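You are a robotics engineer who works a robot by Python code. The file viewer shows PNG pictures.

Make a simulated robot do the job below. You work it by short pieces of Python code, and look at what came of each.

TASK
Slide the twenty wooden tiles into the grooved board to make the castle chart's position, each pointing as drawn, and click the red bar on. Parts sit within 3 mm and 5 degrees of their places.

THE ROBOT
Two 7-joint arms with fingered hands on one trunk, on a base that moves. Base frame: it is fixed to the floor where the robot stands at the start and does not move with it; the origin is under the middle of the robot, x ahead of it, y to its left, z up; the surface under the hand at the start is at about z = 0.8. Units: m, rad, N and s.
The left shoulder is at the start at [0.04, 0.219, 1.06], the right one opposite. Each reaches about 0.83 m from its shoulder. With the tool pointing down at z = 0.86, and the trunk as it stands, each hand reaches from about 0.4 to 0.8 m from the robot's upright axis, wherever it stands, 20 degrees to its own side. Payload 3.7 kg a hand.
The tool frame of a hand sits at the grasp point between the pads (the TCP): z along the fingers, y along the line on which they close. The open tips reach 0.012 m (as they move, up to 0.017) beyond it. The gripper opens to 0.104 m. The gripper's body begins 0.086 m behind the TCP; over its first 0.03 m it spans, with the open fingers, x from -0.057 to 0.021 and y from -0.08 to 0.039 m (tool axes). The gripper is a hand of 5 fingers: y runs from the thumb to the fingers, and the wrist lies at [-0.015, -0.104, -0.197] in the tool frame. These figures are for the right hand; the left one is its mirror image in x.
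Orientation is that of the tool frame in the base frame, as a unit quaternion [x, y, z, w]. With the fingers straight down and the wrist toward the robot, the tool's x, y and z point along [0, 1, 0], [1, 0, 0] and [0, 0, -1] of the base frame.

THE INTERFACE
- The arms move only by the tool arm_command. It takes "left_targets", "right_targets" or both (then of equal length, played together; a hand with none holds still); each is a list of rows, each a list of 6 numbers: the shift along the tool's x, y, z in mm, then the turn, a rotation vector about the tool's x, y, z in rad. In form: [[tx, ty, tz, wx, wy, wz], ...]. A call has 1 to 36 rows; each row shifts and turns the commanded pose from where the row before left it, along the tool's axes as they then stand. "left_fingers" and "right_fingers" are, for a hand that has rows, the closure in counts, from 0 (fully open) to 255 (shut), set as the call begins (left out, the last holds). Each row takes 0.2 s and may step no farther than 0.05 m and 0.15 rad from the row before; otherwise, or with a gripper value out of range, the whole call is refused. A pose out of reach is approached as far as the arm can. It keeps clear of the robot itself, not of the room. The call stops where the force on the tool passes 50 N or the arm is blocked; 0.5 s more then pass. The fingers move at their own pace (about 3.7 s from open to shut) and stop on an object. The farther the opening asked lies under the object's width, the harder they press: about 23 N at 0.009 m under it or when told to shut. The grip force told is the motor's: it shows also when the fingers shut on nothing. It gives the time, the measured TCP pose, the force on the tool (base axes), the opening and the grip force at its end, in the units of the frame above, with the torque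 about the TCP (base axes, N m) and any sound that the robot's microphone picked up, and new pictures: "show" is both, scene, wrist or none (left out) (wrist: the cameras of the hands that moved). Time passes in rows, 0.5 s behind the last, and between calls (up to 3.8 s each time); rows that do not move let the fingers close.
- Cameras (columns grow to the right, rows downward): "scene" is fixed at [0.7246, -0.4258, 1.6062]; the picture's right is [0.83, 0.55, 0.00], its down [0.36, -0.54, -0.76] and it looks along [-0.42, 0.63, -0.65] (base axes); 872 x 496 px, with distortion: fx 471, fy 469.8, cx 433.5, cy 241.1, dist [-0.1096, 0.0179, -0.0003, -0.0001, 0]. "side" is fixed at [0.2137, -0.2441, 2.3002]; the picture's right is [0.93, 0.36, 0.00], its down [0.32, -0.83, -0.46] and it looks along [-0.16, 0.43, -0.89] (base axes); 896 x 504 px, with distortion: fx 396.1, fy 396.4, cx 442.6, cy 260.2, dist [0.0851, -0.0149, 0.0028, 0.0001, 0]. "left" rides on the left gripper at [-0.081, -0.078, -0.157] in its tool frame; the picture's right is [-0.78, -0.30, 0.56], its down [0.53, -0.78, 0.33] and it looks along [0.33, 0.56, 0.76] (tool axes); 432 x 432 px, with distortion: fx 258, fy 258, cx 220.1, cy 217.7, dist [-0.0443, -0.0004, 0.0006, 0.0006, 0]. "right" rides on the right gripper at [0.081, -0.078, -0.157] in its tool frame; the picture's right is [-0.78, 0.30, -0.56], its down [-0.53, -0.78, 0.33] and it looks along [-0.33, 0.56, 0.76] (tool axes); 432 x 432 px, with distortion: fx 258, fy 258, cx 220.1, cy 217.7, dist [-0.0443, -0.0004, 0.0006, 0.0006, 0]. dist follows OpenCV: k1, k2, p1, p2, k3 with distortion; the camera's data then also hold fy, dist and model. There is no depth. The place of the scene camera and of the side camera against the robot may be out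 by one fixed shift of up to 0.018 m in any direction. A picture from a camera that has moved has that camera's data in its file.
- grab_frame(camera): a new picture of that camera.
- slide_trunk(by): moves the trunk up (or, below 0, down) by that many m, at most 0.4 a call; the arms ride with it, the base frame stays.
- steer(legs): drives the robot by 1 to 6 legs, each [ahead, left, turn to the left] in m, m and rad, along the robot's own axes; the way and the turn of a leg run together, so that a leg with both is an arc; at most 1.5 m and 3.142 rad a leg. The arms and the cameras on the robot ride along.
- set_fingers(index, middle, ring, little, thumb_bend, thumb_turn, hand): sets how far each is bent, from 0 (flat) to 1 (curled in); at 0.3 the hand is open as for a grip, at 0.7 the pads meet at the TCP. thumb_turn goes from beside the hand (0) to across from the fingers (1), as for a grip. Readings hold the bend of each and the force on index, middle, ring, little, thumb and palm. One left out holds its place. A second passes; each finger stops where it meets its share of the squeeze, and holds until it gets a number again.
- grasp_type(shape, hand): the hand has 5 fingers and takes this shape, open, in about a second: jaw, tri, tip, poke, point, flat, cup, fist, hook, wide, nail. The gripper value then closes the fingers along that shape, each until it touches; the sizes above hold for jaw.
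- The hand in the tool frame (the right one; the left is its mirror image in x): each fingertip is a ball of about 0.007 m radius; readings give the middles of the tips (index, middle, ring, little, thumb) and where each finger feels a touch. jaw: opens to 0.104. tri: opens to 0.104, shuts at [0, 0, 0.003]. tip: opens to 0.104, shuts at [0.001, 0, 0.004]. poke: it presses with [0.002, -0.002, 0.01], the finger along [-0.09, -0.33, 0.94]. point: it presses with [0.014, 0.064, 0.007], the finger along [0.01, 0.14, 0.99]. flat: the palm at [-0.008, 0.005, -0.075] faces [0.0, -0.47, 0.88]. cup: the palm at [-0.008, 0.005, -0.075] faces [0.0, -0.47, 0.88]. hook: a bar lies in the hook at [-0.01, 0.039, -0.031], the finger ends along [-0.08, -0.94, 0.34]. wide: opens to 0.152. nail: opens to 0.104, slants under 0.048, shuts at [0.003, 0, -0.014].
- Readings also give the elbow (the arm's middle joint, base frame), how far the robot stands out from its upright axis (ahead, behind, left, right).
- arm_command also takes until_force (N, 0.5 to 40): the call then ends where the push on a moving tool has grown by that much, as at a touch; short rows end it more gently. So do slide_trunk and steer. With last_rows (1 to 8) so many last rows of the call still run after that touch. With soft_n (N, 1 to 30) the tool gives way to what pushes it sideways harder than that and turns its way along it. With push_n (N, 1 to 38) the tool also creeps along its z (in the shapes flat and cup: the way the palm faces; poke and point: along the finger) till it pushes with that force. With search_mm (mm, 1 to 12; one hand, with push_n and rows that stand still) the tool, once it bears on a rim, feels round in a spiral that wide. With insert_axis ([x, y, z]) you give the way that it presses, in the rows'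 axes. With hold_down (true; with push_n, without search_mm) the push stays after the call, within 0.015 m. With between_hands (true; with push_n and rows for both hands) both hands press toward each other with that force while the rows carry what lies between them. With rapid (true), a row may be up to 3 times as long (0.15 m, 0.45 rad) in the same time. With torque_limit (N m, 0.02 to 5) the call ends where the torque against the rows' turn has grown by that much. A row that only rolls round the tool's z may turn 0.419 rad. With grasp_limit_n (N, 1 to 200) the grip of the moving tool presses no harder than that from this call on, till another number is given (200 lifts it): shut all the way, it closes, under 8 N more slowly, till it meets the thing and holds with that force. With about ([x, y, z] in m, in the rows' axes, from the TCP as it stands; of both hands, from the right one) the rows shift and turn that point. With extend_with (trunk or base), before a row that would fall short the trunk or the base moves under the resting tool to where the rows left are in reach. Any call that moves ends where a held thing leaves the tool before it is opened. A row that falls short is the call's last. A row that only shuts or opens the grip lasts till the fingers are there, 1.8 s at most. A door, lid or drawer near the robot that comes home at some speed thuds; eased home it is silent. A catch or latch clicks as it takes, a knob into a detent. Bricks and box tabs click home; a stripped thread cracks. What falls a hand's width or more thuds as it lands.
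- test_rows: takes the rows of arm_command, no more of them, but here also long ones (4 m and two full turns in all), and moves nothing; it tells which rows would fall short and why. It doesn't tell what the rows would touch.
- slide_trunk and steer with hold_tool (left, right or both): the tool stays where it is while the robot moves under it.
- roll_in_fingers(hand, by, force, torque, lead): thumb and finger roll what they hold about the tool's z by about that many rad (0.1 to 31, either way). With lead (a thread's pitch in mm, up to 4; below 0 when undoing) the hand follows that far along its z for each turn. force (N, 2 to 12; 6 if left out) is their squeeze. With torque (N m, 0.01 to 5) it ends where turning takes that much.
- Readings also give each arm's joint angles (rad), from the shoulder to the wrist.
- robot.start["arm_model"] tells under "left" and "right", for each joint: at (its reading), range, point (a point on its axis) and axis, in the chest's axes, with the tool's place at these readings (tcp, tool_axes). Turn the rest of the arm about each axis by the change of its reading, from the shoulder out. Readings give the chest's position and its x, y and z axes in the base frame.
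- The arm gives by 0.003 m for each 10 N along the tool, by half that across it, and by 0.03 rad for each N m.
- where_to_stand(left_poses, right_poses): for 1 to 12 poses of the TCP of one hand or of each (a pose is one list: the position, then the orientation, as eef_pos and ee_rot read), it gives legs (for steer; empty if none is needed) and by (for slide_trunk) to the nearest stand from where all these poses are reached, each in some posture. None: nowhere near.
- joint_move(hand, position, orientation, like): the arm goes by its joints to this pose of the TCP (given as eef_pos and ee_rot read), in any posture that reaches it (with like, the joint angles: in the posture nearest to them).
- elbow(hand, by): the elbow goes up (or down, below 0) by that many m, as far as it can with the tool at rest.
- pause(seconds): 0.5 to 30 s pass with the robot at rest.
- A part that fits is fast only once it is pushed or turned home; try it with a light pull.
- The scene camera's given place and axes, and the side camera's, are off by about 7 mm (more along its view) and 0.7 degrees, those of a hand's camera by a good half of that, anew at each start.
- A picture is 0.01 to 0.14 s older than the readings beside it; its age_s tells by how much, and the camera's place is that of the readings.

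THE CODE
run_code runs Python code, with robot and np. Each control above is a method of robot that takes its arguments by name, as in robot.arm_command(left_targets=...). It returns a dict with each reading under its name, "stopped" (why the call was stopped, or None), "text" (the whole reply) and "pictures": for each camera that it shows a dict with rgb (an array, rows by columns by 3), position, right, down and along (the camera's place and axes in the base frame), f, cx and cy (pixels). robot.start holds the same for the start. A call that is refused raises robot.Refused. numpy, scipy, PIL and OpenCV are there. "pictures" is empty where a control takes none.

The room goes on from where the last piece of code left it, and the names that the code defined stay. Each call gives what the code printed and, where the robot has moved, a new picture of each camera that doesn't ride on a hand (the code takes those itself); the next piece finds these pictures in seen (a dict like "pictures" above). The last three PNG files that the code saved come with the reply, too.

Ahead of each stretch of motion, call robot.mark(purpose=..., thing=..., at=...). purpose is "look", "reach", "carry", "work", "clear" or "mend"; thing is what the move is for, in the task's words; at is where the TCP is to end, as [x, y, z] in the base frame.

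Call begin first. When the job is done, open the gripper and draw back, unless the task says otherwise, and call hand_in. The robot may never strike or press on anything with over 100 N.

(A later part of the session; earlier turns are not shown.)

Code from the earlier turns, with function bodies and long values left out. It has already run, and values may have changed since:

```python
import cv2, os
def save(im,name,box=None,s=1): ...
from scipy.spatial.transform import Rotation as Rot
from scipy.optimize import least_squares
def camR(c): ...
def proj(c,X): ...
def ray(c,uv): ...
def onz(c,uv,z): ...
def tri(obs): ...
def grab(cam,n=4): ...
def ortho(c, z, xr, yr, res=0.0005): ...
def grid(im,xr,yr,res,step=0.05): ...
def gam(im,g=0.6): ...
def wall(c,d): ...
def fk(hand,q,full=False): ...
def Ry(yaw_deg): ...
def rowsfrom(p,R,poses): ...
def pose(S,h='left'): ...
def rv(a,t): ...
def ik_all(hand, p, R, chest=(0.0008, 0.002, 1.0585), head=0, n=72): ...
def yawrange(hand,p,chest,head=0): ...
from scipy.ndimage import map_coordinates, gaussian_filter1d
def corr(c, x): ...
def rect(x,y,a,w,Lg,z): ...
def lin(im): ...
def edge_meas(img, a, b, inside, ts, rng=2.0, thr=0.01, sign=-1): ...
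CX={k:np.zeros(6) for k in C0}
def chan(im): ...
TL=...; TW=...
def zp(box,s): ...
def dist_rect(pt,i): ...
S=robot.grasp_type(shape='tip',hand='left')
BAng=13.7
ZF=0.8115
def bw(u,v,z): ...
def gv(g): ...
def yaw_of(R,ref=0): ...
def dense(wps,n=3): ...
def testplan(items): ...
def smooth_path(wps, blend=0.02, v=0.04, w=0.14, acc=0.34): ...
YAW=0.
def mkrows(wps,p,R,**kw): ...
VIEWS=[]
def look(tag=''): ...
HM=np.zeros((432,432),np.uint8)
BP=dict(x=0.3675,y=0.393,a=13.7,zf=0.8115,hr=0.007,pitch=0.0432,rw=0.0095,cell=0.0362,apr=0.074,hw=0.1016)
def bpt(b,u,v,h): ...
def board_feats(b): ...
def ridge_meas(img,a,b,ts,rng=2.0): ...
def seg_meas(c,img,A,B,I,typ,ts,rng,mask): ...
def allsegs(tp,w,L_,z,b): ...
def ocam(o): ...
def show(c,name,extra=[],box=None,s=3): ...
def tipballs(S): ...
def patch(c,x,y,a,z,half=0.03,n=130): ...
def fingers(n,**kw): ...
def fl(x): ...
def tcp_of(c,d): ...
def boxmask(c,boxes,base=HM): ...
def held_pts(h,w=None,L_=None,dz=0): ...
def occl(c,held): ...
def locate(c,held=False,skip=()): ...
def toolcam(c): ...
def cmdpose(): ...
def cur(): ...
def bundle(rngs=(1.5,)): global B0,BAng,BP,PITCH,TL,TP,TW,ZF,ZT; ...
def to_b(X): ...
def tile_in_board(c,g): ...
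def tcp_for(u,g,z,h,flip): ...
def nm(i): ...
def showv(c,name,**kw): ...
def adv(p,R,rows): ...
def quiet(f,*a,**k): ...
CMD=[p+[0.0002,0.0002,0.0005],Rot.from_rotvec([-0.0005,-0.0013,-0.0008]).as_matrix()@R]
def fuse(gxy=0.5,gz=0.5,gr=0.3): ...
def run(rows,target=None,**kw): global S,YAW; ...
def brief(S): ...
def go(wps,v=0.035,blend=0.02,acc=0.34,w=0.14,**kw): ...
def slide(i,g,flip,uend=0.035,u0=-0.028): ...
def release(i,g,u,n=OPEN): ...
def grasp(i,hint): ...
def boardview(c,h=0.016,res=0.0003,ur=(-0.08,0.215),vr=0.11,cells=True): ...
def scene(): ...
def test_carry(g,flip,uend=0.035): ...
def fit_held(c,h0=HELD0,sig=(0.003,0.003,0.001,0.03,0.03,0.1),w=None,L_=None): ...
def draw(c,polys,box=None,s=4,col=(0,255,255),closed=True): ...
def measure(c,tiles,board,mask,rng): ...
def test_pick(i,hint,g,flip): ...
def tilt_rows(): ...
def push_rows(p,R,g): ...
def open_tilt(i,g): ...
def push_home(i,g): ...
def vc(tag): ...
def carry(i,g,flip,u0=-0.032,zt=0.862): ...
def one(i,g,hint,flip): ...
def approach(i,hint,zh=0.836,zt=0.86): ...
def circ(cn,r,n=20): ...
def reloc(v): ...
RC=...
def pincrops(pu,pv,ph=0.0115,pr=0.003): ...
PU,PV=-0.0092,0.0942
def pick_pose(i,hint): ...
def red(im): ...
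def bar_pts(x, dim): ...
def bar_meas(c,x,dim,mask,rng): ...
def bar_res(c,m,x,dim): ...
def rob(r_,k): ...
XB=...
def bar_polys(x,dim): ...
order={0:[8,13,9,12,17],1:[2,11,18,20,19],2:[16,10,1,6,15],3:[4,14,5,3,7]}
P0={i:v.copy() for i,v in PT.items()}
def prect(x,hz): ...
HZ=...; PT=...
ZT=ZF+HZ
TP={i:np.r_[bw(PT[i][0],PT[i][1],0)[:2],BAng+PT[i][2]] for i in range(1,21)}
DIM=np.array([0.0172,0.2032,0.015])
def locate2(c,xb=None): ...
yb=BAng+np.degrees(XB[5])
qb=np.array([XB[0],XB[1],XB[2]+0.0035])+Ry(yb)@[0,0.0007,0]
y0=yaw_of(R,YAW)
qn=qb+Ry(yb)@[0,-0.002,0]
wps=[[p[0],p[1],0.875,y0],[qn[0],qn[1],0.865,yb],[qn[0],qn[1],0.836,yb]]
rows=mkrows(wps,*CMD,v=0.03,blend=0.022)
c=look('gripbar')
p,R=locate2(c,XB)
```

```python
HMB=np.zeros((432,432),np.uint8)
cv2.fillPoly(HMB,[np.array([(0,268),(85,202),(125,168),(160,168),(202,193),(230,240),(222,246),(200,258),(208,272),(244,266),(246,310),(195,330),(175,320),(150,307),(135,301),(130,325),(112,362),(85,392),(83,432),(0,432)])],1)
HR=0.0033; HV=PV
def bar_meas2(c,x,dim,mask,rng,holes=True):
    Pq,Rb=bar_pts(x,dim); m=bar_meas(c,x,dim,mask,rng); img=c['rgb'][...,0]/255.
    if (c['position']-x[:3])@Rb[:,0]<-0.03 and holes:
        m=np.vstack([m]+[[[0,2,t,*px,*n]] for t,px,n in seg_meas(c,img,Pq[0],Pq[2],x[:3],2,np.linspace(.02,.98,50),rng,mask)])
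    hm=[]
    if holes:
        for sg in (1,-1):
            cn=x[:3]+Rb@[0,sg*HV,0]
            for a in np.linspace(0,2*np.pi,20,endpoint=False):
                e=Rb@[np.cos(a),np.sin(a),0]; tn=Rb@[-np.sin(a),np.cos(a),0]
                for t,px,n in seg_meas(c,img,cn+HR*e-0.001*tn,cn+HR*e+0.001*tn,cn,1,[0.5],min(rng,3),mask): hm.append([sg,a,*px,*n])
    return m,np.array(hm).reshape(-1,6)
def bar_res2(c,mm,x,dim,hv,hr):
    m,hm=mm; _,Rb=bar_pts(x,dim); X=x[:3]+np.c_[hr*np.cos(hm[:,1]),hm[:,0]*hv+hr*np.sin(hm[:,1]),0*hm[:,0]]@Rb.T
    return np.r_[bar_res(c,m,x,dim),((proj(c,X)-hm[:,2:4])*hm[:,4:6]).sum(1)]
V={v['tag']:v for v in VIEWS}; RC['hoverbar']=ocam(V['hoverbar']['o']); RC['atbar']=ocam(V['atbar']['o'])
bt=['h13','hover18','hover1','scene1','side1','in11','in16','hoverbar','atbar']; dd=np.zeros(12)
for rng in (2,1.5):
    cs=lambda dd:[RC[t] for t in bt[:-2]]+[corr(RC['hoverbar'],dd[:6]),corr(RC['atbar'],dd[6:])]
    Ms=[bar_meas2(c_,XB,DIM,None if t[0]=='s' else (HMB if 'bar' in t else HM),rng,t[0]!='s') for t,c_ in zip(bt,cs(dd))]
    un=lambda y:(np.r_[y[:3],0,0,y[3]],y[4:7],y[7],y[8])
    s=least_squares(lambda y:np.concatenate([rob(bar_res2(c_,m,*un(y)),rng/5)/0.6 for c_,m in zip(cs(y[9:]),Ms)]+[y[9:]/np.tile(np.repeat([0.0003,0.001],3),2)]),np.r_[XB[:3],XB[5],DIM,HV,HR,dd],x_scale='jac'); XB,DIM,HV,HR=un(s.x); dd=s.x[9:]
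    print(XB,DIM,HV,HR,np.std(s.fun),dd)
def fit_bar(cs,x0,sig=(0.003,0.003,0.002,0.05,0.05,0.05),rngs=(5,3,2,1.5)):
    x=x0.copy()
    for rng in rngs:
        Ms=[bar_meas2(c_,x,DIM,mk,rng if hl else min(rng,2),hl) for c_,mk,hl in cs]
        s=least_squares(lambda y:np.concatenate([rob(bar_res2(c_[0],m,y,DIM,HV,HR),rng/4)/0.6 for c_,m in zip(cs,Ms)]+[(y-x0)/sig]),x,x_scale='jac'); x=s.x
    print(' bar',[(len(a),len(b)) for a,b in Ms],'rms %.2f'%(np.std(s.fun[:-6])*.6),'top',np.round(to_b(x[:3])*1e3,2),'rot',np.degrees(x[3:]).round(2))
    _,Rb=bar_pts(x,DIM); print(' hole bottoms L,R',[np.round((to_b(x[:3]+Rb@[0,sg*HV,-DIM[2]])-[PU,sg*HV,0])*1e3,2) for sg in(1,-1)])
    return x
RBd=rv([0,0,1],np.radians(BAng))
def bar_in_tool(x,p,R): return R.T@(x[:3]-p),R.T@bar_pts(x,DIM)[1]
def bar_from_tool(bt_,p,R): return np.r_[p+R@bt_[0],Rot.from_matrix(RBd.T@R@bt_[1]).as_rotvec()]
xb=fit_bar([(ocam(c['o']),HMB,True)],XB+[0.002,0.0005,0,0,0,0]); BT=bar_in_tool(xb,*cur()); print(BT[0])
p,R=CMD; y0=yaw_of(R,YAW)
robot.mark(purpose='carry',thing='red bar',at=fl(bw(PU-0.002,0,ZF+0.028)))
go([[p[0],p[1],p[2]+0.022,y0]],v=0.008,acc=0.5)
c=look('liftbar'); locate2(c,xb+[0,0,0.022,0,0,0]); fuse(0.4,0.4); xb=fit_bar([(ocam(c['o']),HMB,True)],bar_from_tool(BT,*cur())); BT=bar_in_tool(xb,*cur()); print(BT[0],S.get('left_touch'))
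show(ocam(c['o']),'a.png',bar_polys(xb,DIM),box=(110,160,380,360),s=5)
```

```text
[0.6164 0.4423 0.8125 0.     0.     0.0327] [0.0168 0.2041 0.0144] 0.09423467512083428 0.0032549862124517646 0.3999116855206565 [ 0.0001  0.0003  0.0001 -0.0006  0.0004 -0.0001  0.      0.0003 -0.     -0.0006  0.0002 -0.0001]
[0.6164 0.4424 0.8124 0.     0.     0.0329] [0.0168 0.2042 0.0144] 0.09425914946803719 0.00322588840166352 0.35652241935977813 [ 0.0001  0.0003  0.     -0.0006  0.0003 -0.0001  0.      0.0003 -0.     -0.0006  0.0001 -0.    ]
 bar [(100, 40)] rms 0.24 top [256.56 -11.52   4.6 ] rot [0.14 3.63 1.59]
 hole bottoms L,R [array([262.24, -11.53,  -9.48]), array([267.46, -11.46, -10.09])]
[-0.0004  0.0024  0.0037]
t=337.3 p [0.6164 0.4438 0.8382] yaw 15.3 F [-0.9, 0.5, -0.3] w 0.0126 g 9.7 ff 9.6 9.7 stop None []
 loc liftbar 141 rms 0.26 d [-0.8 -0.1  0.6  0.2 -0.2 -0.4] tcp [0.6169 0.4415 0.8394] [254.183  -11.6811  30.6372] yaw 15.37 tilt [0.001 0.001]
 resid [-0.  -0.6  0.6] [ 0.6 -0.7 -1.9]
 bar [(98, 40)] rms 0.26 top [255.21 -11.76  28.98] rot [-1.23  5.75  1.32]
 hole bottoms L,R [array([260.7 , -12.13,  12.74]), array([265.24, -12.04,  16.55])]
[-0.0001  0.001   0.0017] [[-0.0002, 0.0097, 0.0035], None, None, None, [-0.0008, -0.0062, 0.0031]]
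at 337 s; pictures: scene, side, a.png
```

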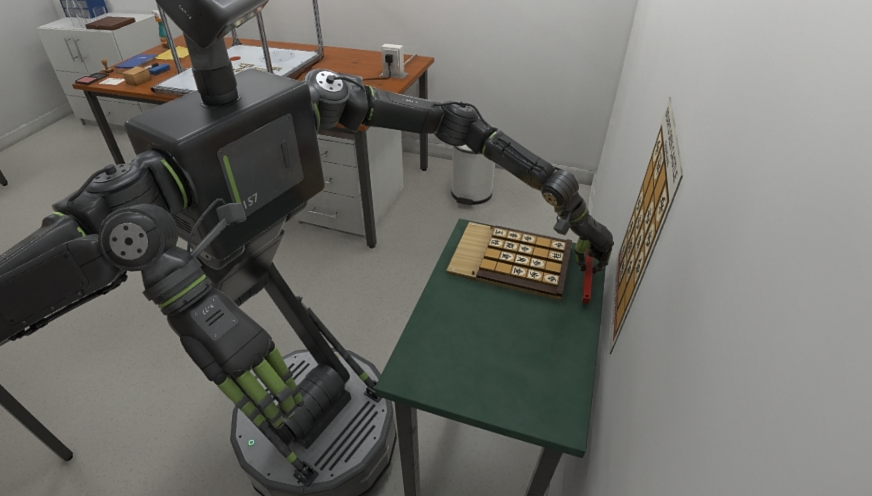

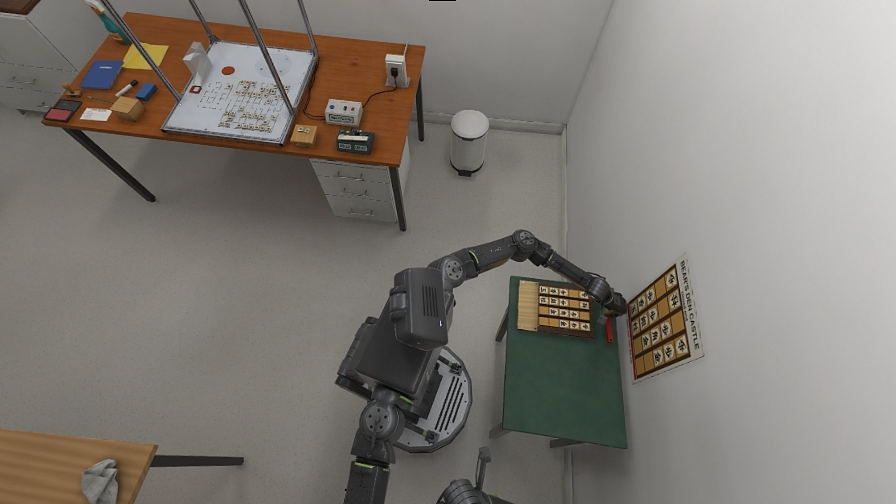

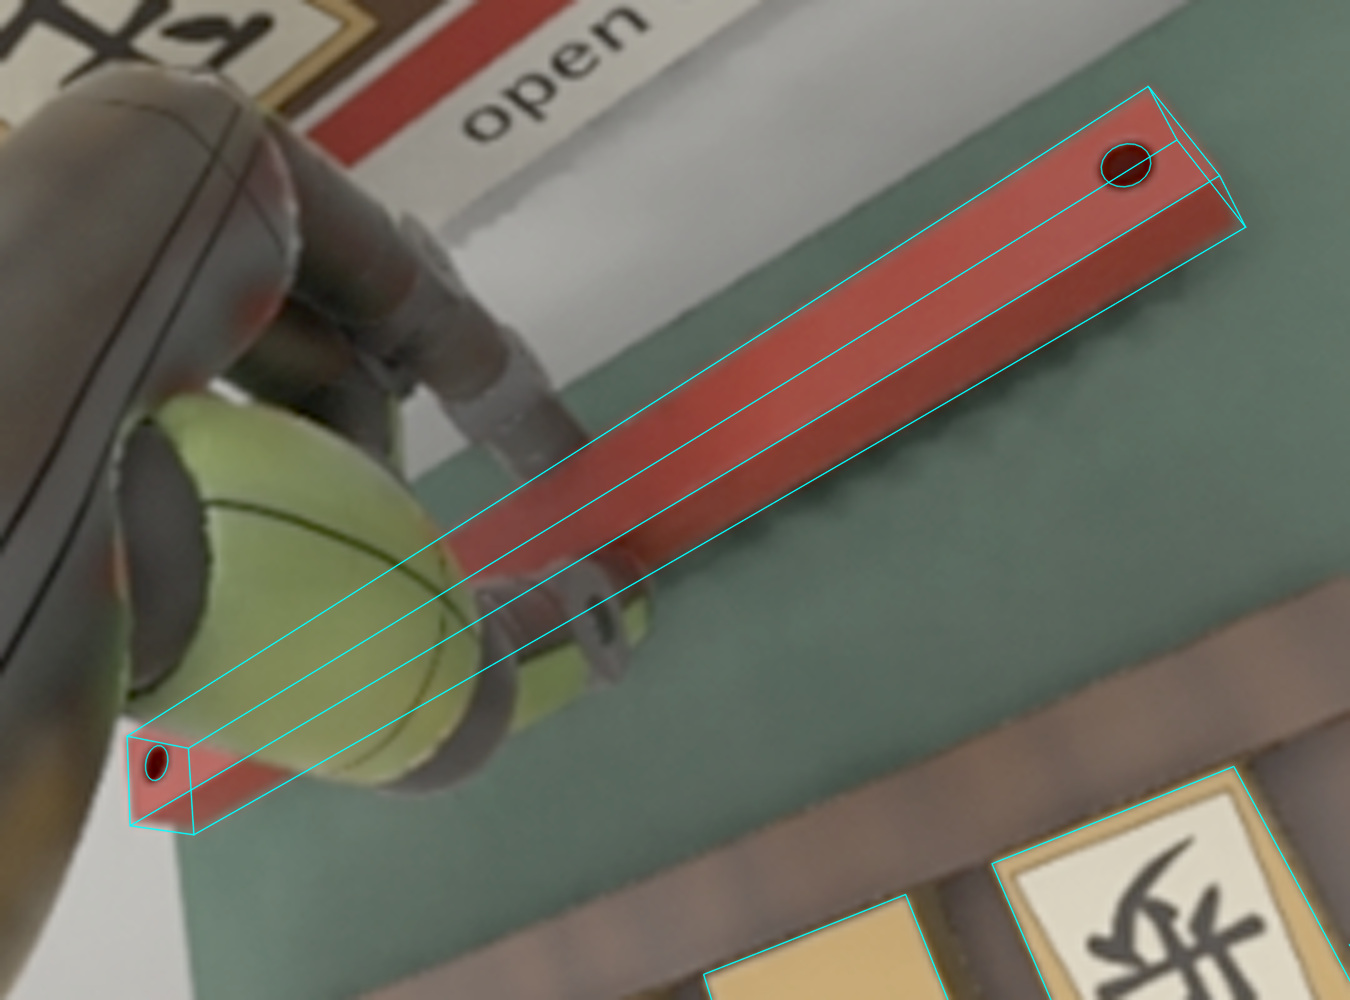

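```python
c2=grab('left',12); VIEWS[-1]['rgb']=c2['rgb']
V={v['tag']:v for v in VIEWS}
a=np.hstack([gam(V[t]['rgb'])[172:222,318:368] for t in ('atbar','gripbar','liftbar')]); b=np.hstack([gam(V[t]['rgb'])[290:340,125:175] for t in ('atbar','gripbar','liftbar')])
save(np.vstack([a,b]),'a.png',s=10)
n=np.array([0.49,0.872]); d_=np.array([0.872,-0.49]); ss=np.arange(-16,22,1.)
for t in ('atbar','gripbar','liftbar'):
    pts=np.array([315,207])+ss[:,None,None]*n+np.linspace(-6,6,13)[None,:,None]*d_
    for ch in (0,1): print(t,ch,np.round(map_coordinates(V[t]['rgb'][...,ch].astype(float),[pts[...,1],pts[...,0]],order=1).mean(1)).astype(int))
sN=corr(grab('scene',12),CX['scene']); save(np.hstack([draw(sN,[],(565,240,615,315),12),draw(sN,bar_polys(xb,DIM),(565,240,615,315),12)]),'b.png')
```

```text
atbar 0 [ 46  45  44  43  45  55  77 104 120 126 126 126 126 126 125 125 125 125 125 125 125 124 124 124 124 123 122 116  95  68  57  54  51  48  45  42  38  36]
atbar 1 [60 59 58 56 54 50 48 47 44 42 41 41 42 42 42 42 41 42 42 42 42 41 41 41 41 42 43 44 35 21 19 20 19 19 18 17 18 24]
gripbar 0 [ 44  43  44  50  70  97 115 122 124 124 124 124 124 123 123 122 122 122 122 122 122 122 122 121 119 107  82  67  63  62  60  58  57  54  51  45  40  34]
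gripbar 1 [57 56 54 50 48 47 44 41 40 40 40 40 40 40 40 40 40 40 40 40 40 40 40 41 42 39 24 17 18 19 18 17 17 17 17 20 28 34]
liftbar 0 [ 42  43  47  59  83 105 117 122 122 122 122 122 122 122 122 122 121 121 121 121 121 120 120 120 118 106  89  83  81  80  79  79  78  76  71  57  35  22]
liftbar 1 [55 54 53 50 48 45 41 40 39 39 39 39 39 39 39 39 39 39 39 39 39 39 39 40 42 35 24 22 22 22 22 22 22 23 25 24 21 21]
at 337 s; pictures: a.png, b.png
```

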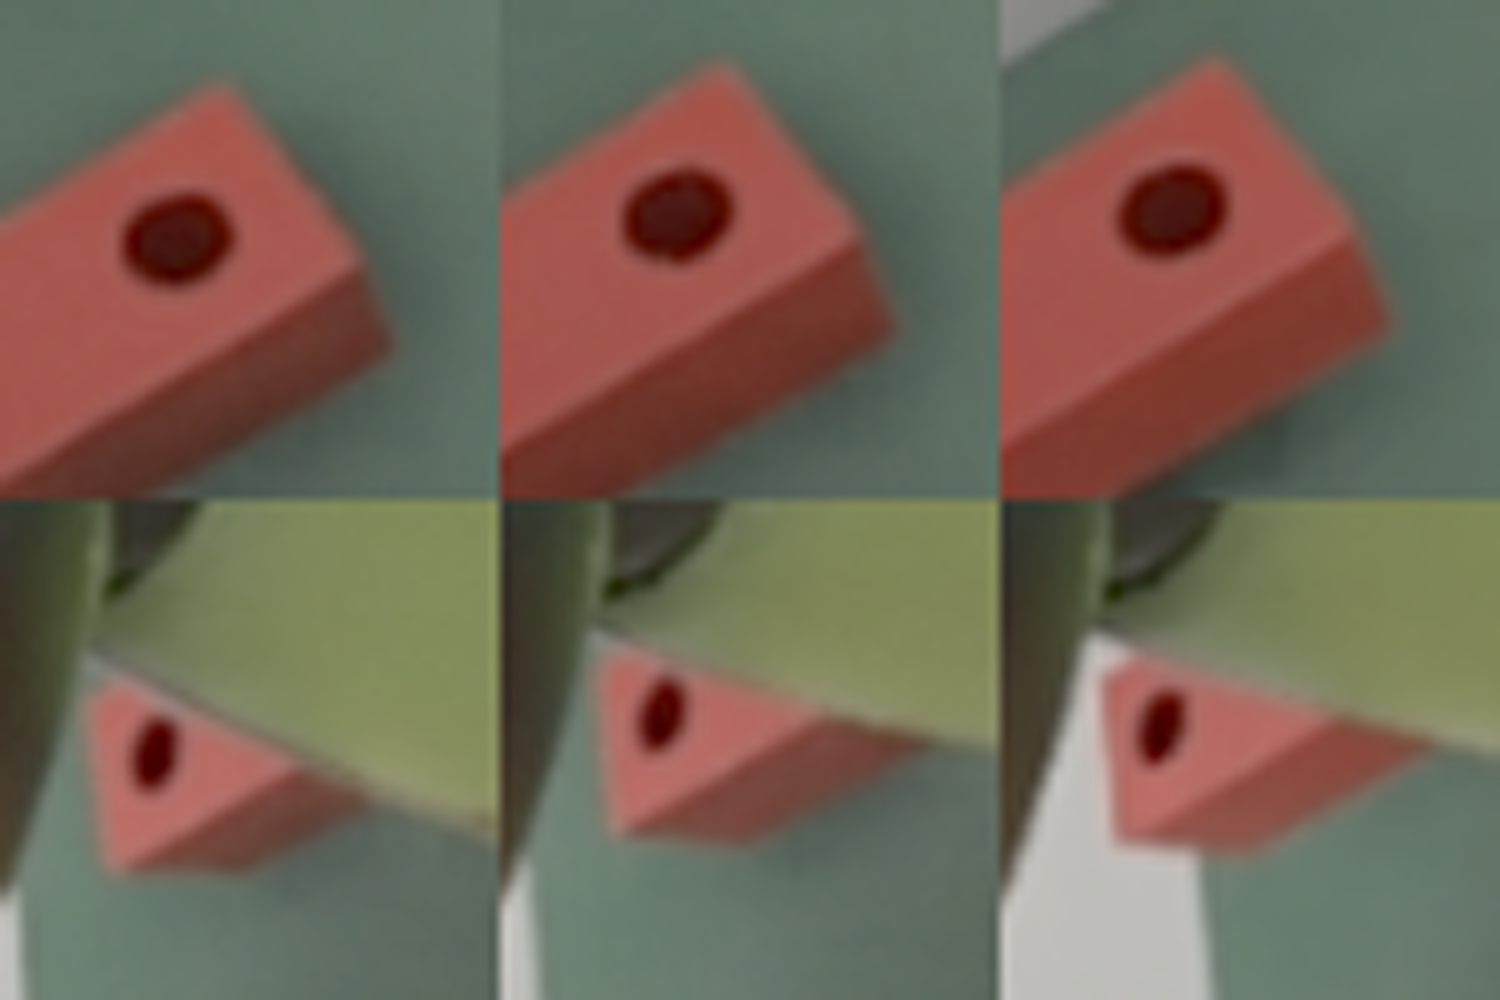

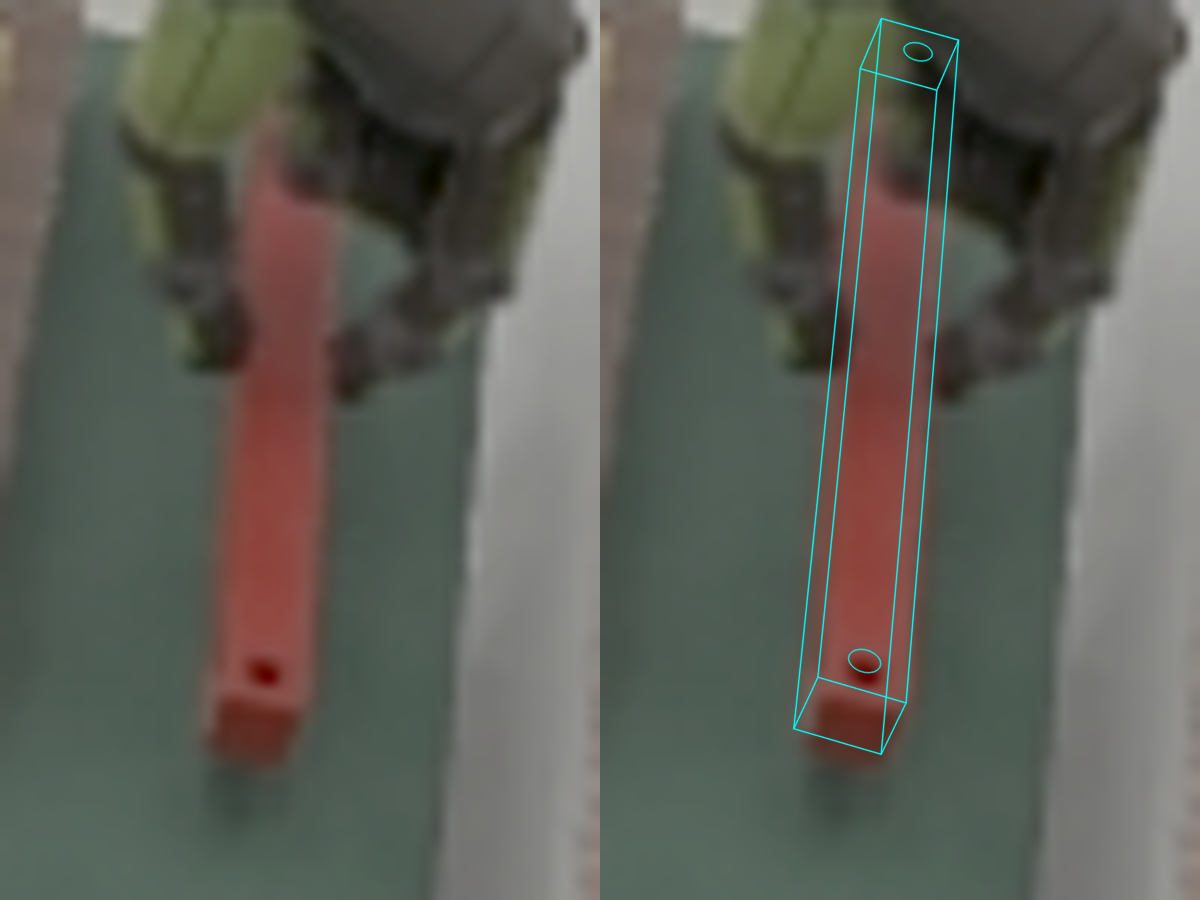

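```python
xb=fit_bar([(ocam(c['o']),HMB,True)],np.r_[xb[:3]+[0.001,0,-0.0015],0,0.072,xb[5]+0.005],sig=(0.002,0.002,0.0005,0.002,0.008,0.02),rngs=(3,2,1.5)); BT=bar_in_tool(xb,*cur()); print(BT[0])
def tool_for_bar(du,dv,hb):
    R=RBd@BT[1].T; return bw(PU+du,dv,ZF+hb+DIM[2])-R@BT[0],R
def rows_to(wps,Rend,**kw):
    p,R=CMD; sm=smooth_path([[*p,0]]+[[*w,0] for w in wps],**kw); e=Rot.from_matrix(Rend@R.T).as_rotvec(); n=len(sm)
    return rowsfrom(p,R,[(s_[:3],Rot.from_rotvec(e*min(1,(k+1)/max(1,0.7*n))).as_matrix()@R) for k,s_ in enumerate(sm)])
pt,Rt=tool_for_bar(-0.001,0,0.021); p,R=CMD
rows=rows_to([[p[0],p[1],0.868],[pt[0],pt[1],0.868],pt],Rt,v=0.028,blend=0.022,acc=0.25); print(len(rows),pt,robot.test_rows(left_targets=rows)['text'].split('\n')[0])
robot.mark(purpose='carry',thing='red bar',at=fl(tool_for_bar(0,0,0.008)[0]))
run(rows)
def look_bar(tag,sig=(0.002,0.002,0.0005,0.002,0.015,0.02)):
    global xb,BT
    c=look(tag); c['rgb']=grab('left',8)['rgb']; locate2(c,bar_from_tool(BT,*pose(S))); xb=fit_bar([(ocam(c['o']),HMB,True)],bar_from_tool(BT,*cur()),sig=sig,rngs=(4,3,2,1.5)); BT=bar_in_tool(xb,*cur()); print(' in tool',BT[0]*1e3,S.get('left_touch')); return c
def pin_polys(): return [circ(bw(PU,sg*PV,ZF+h_),r_) for sg in(1,-1) for h_,r_ in((0,0.003),(0.0115,0.0021))]
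c=look_bar('overpins'); fuse(0.7,0.8,0.6)
show(ocam(c['o']),'a.png',bar_polys(xb,DIM)+pin_polys(),box=(110,140,390,380),s=5)
sN=corr(grab('scene',12),CX['scene']); save(np.hstack([draw(sN,[],(455,200,515,290),11),draw(sN,bar_polys(xb,DIM)+pin_polys(),(455,200,515,290),11)]),'b.png')
```

```text
bar [(99, 40)] rms 0.29 top [256.07 -12.05  27.34] rot [-0.05  4.34  1.95]
 hole bottoms L,R [array([260.97, -12.14,  13.02]), array([267.39, -12.03,  12.93])]
[-0.0004  0.0019  0.0033]
15 [0.3552 0.3898 0.8474] every row is in reach
t=340.5 p [0.354  0.3899 0.8453] yaw 13.7 F [0.9, 0.5, -0.2] w 0.0126 g 10.1 ff 9.7 9.6 stop None []
 loc overpins 427 rms 0.22 d [ 1.9  0.6 -0.7  1.1 -0.5  0.1] tcp [0.3528 0.3887 0.8458] [-14.9065  -0.0846  37.0425] yaw 13.55 tilt [0.073 0.018]
 bar [(101, 40)] rms 0.34 top [-12.57  -0.39  33.74] rot [-0.03  0.34  0.29]
 hole bottoms L,R [array([-3.94, -0.4 , 19.28]), array([-2.97, -0.4 , 19.38])]
 in tool [-0.298   2.083   3.4731] [[0.0005, 0.0095, 0.0037], None, None, None, [-0.0012, -0.006, 0.0037]]
 resid [-2.4 -1.1 -1.5] [-0.3  1.4  2.3]
at 341 s; pictures: scene, side, a.png, b.png
```

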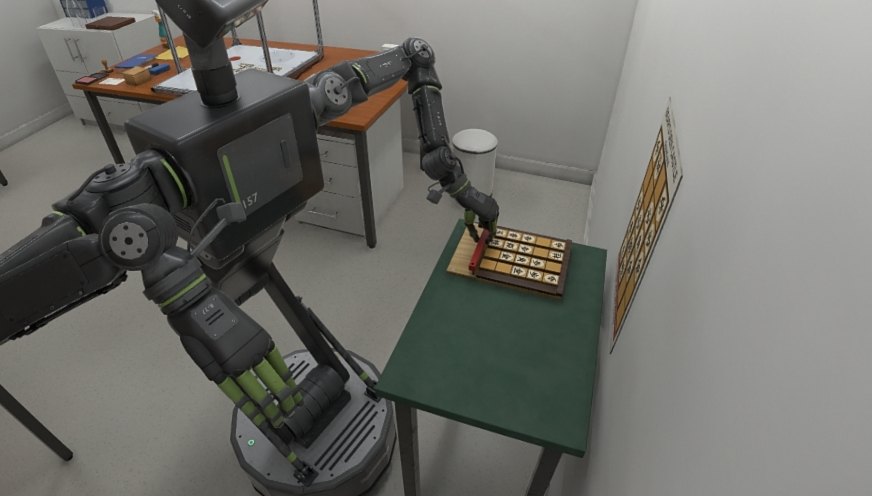

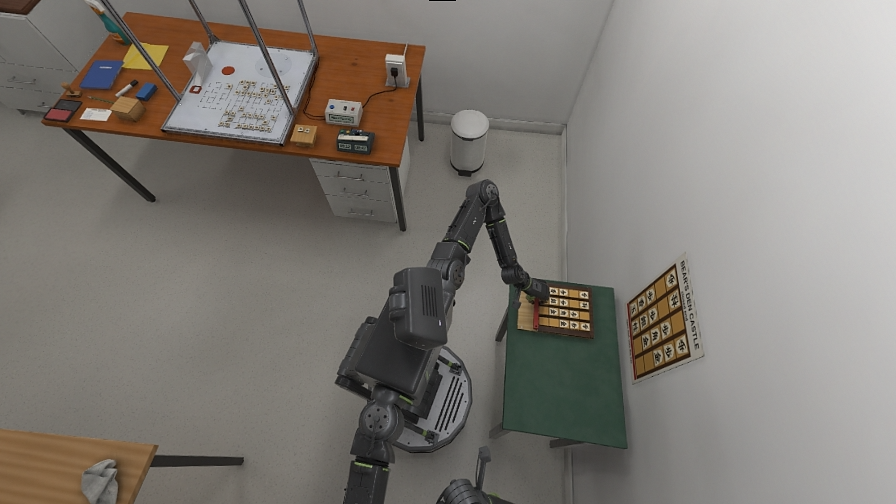

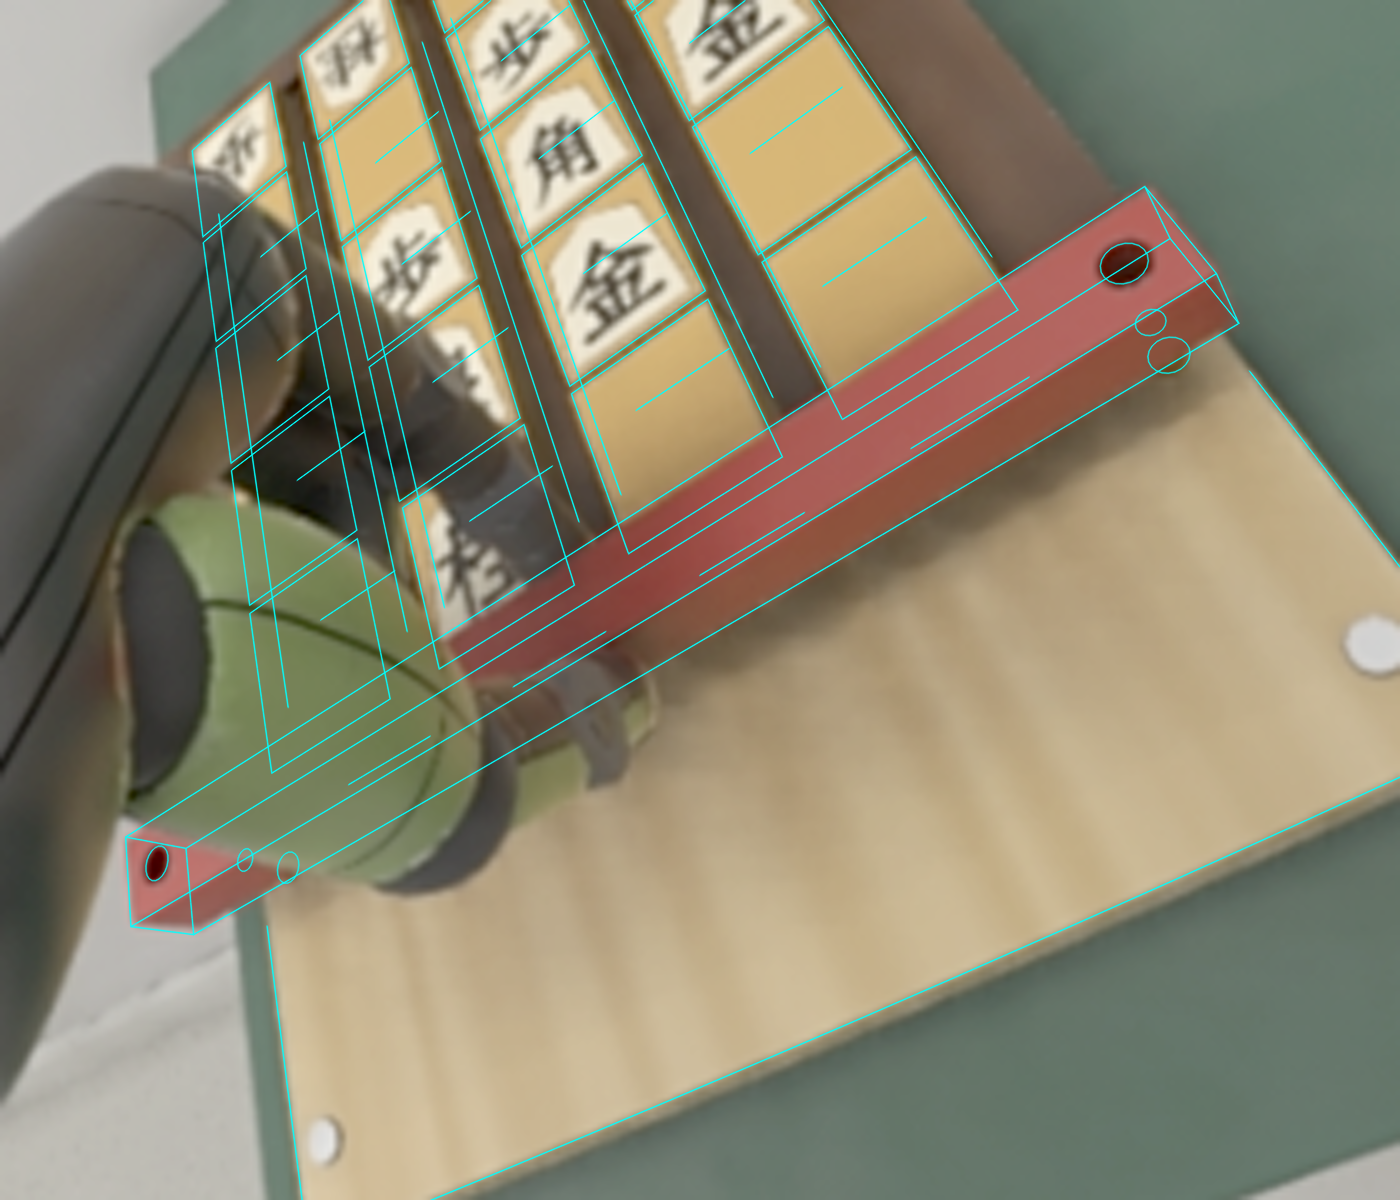

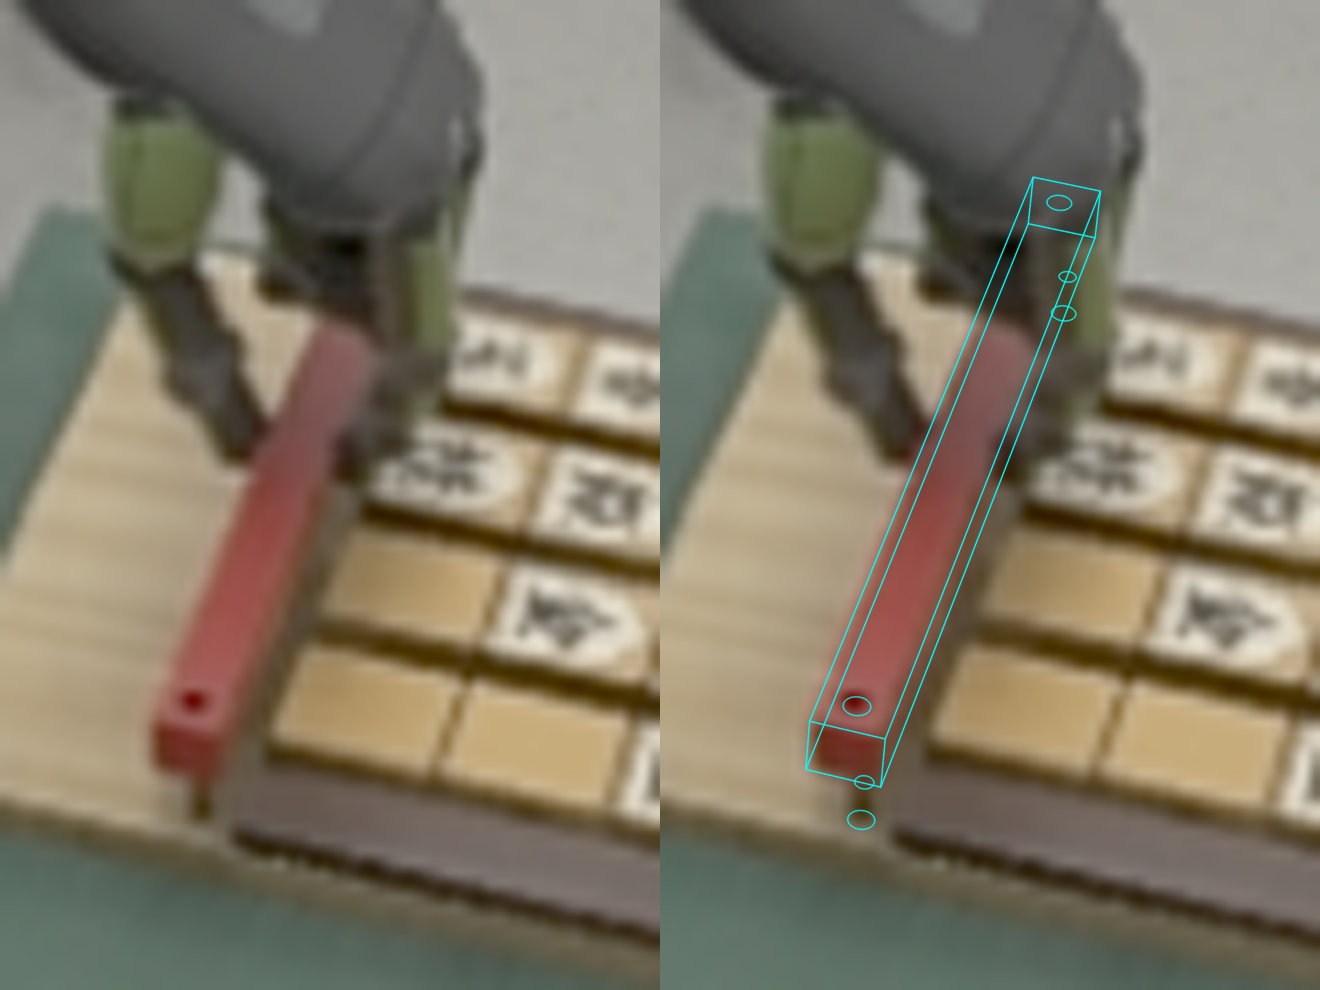

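```python
pincrops(PU,PV); os.replace('a.png','p.png')
xb=fit_bar([(ocam(c['o']),HMB,True)],xb+[0,0,0.0004,-0.003,0,0],sig=(0.002,0.002,0.0003,0.001,0.015,0.02),rngs=(2,1.5)); BT=bar_in_tool(xb,*cur())
pt,Rt=tool_for_bar(-0.0002,0,0.0135); p,R=CMD
run(rows_to([[pt[0],pt[1],pt[2]+0.003],pt],Rt,v=0.003,blend=0.002,acc=0.7))
c=look_bar('overpins2',sig=(0.002,0.002,0.0003,0.001,0.015,0.02)); fuse(0.8,0.8,0.7)
save(draw(ocam(c['o']),bar_polys(xb,DIM)+pin_polys(),(110,140,390,380),4),'a.png')
sN=corr(grab('scene',12),CX['scene']); save(np.hstack([draw(sN,[],(455,220,515,290),11),draw(sN,bar_polys(xb,DIM)+pin_polys(),(455,220,515,290),11)]),'b.png')
```

```text
bar [(100, 40)] rms 0.33 top [-12.73  -0.34  34.02] rot [-0.21  0.4   0.19]
 hole bottoms L,R [array([-3.95, -0.39, 19.26]), array([-3.32, -0.39, 19.96])]
t=341.7 p [0.3567 0.3928 0.8394] yaw 13.7 F [0.4, 0.1, -0.8] w 0.0123 g 10.0 ff 8.8 8.9 stop None []
 loc overpins2 425 rms 0.21 d [ 0.5  0.8 -0.5  0.9 -1.   1.8] tcp [0.3564 0.3899 0.8398] [-11.1257   0.2369  31.0194] yaw 13.54 tilt [0.079 0.023]
 bar [(97, 40)] rms 0.31 top [-9.47  0.09 28.04] rot [-0.01  0.73 -0.24]
 hole bottoms L,R [array([-0.06,  0.09, 13.61]), array([-0.85,  0.09, 13.65])]
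 in tool [-0.1519  1.4073  3.108 ] [[0.0004, 0.0084, 0.0037], None, None, None, [-0.0004, -0.0066, 0.0033]]
 resid [0.5 0.1 0.1] [-0.1 -0.3  3.4]
at 342 s; pictures: scene, side, p.png, a.png, b.png
```

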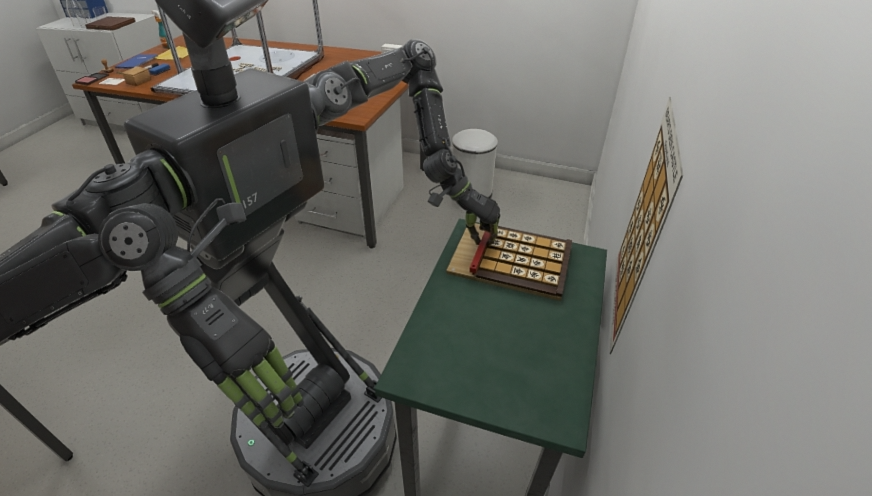

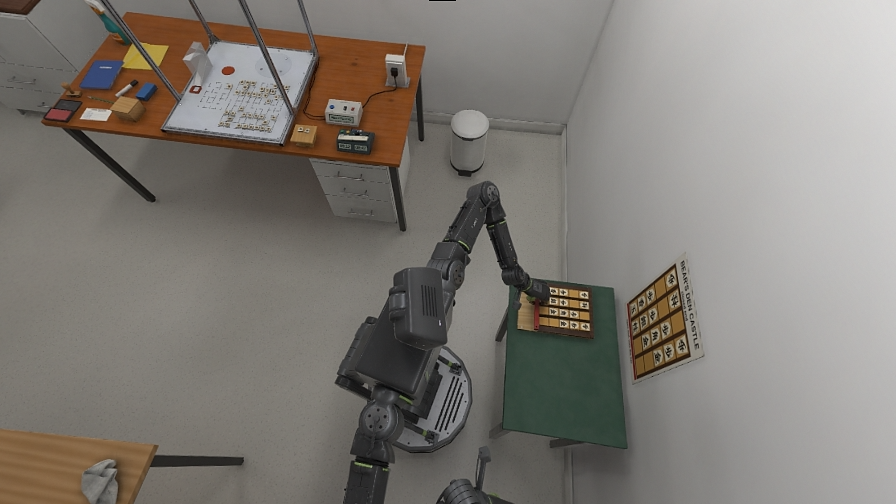

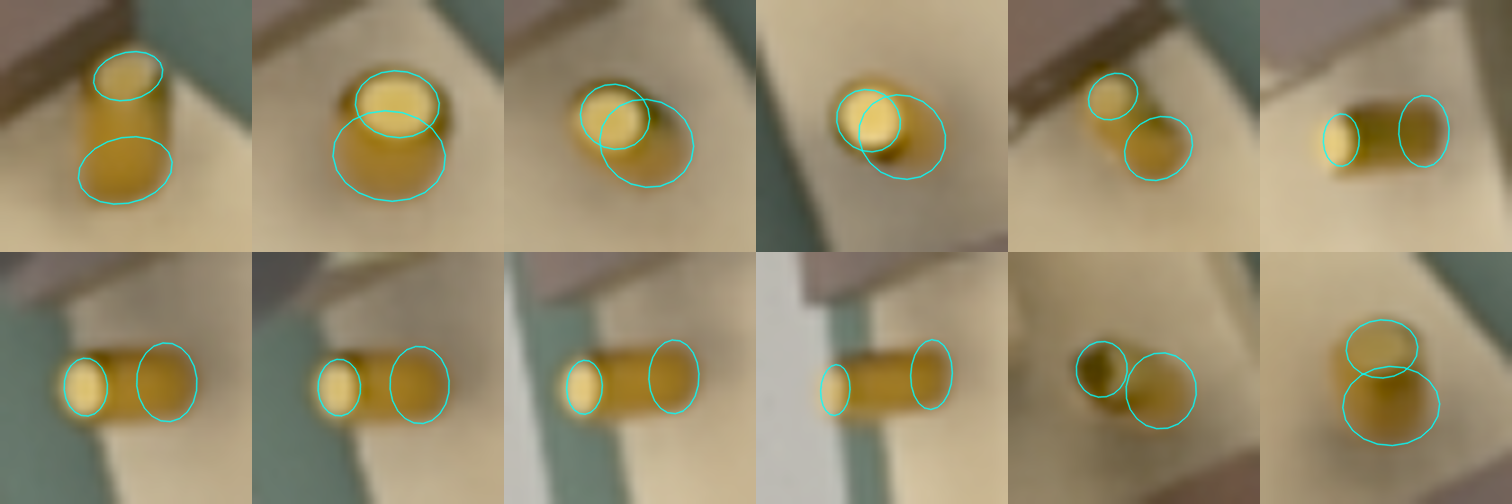

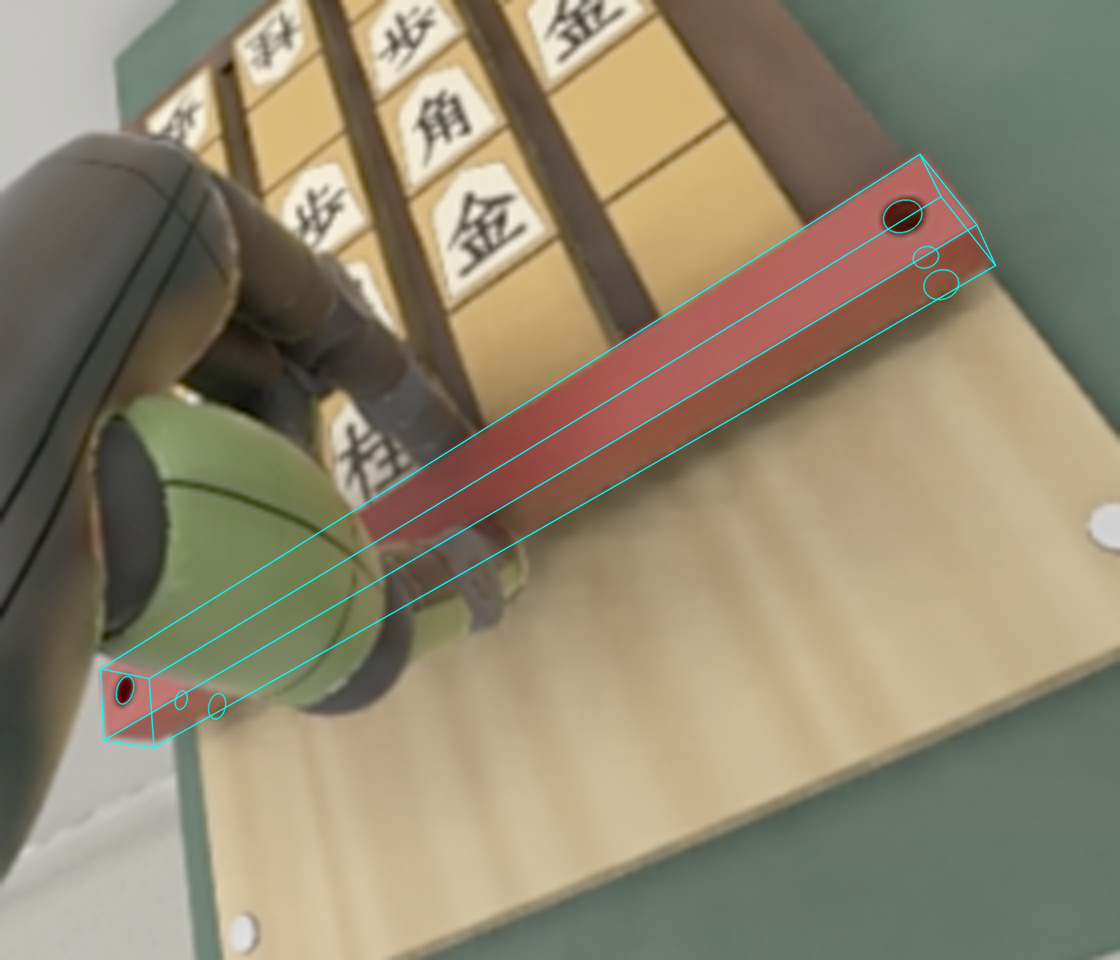

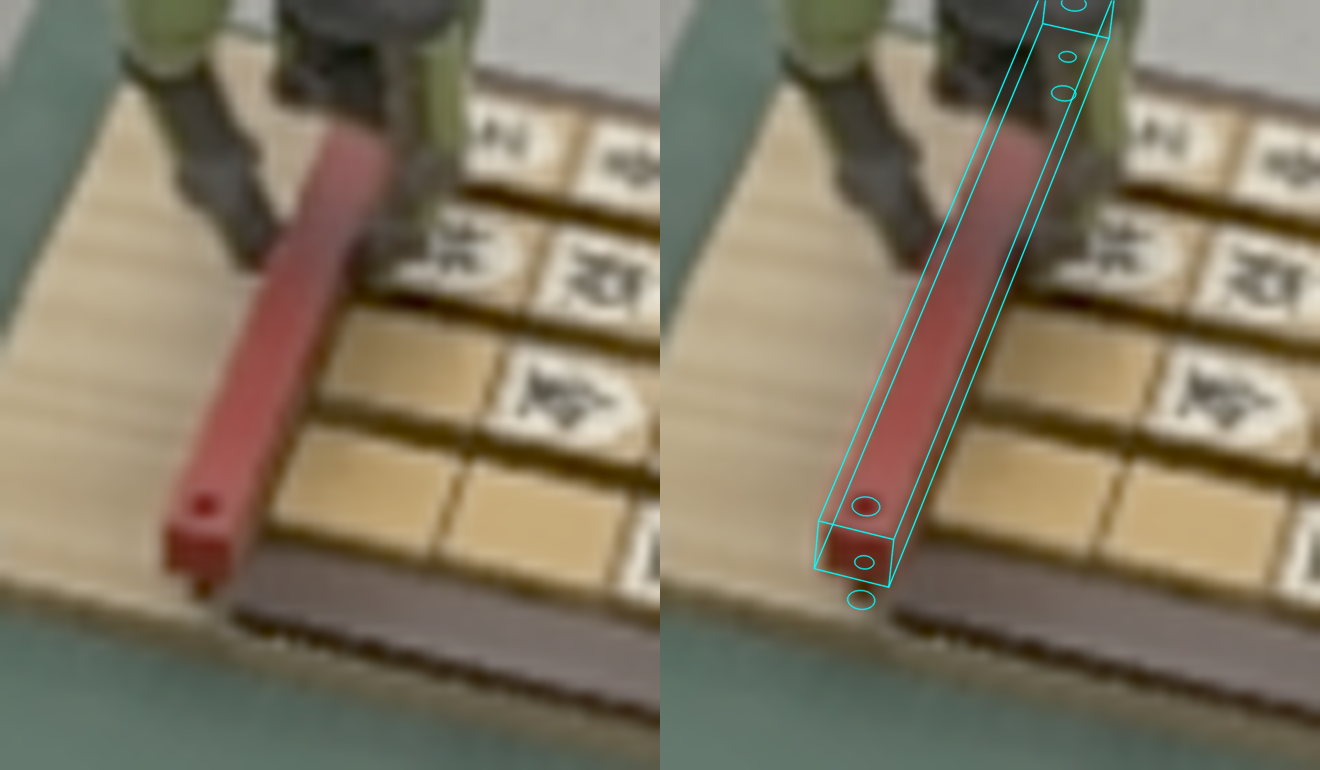

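```python
p,R=CMD; Rt=rv([0,0,1],np.radians(0.24))@R; d0=RBd@[0.0004,0,0]
poses=[(p+d0-[0,0,dz*1e-3],Rt) for dz in (0.4,1.2,2.2,3.2,4.2,5.2,6.2,7.2,8.2)]
run(rowsfrom(p,R,poses),None,until_force=3)
c=look_bar('onpins',sig=(0.002,0.002,0.001,0.01,0.03,0.02)); fuse(1,1,0.7)
save(draw(ocam(c['o']),bar_polys(xb,DIM)+pin_polys(),(110,140,390,380),4),'a.png')
sN=corr(grab('scene',12),CX['scene']); save(np.hstack([draw(sN,[],(455,220,515,290),11),draw(sN,bar_polys(xb,DIM)+pin_polys(),(455,220,515,290),11)]),'b.png')
```

```text
t=344.6 p [0.3568 0.3903 0.8309] yaw 13.7 F [0.3, -0.1, 0.3] w 0.0123 g 10.1 ff 9.6 8.9 stop None []
 loc onpins 433 rms 0.22 d [-0.1  0.7  0.4  0.8 -1.1  1.1] tcp [0.3562 0.3897 0.8321] [-11.3396   0.017   23.3322] yaw 13.53 tilt [0.079 0.022]
 bar [(100, 40)] rms 0.29 top [-9.5  -0.18 20.39] rot [-0.09 -0.47 -0.36]
 hole bottoms L,R [array([ 0.4 , -0.21,  5.84]), array([-0.77, -0.21,  6.14])]
 in tool [-0.2036  1.5924  3.0789] [[0.0003, 0.0101, 0.0036], None, None, None, [-0.0005, -0.006, 0.0029]]
 resid [-0.5 -0.3  0.5] [-0.7 -0.1 -3.4]
at 345 s; pictures: scene, side, a.png, b.png
```

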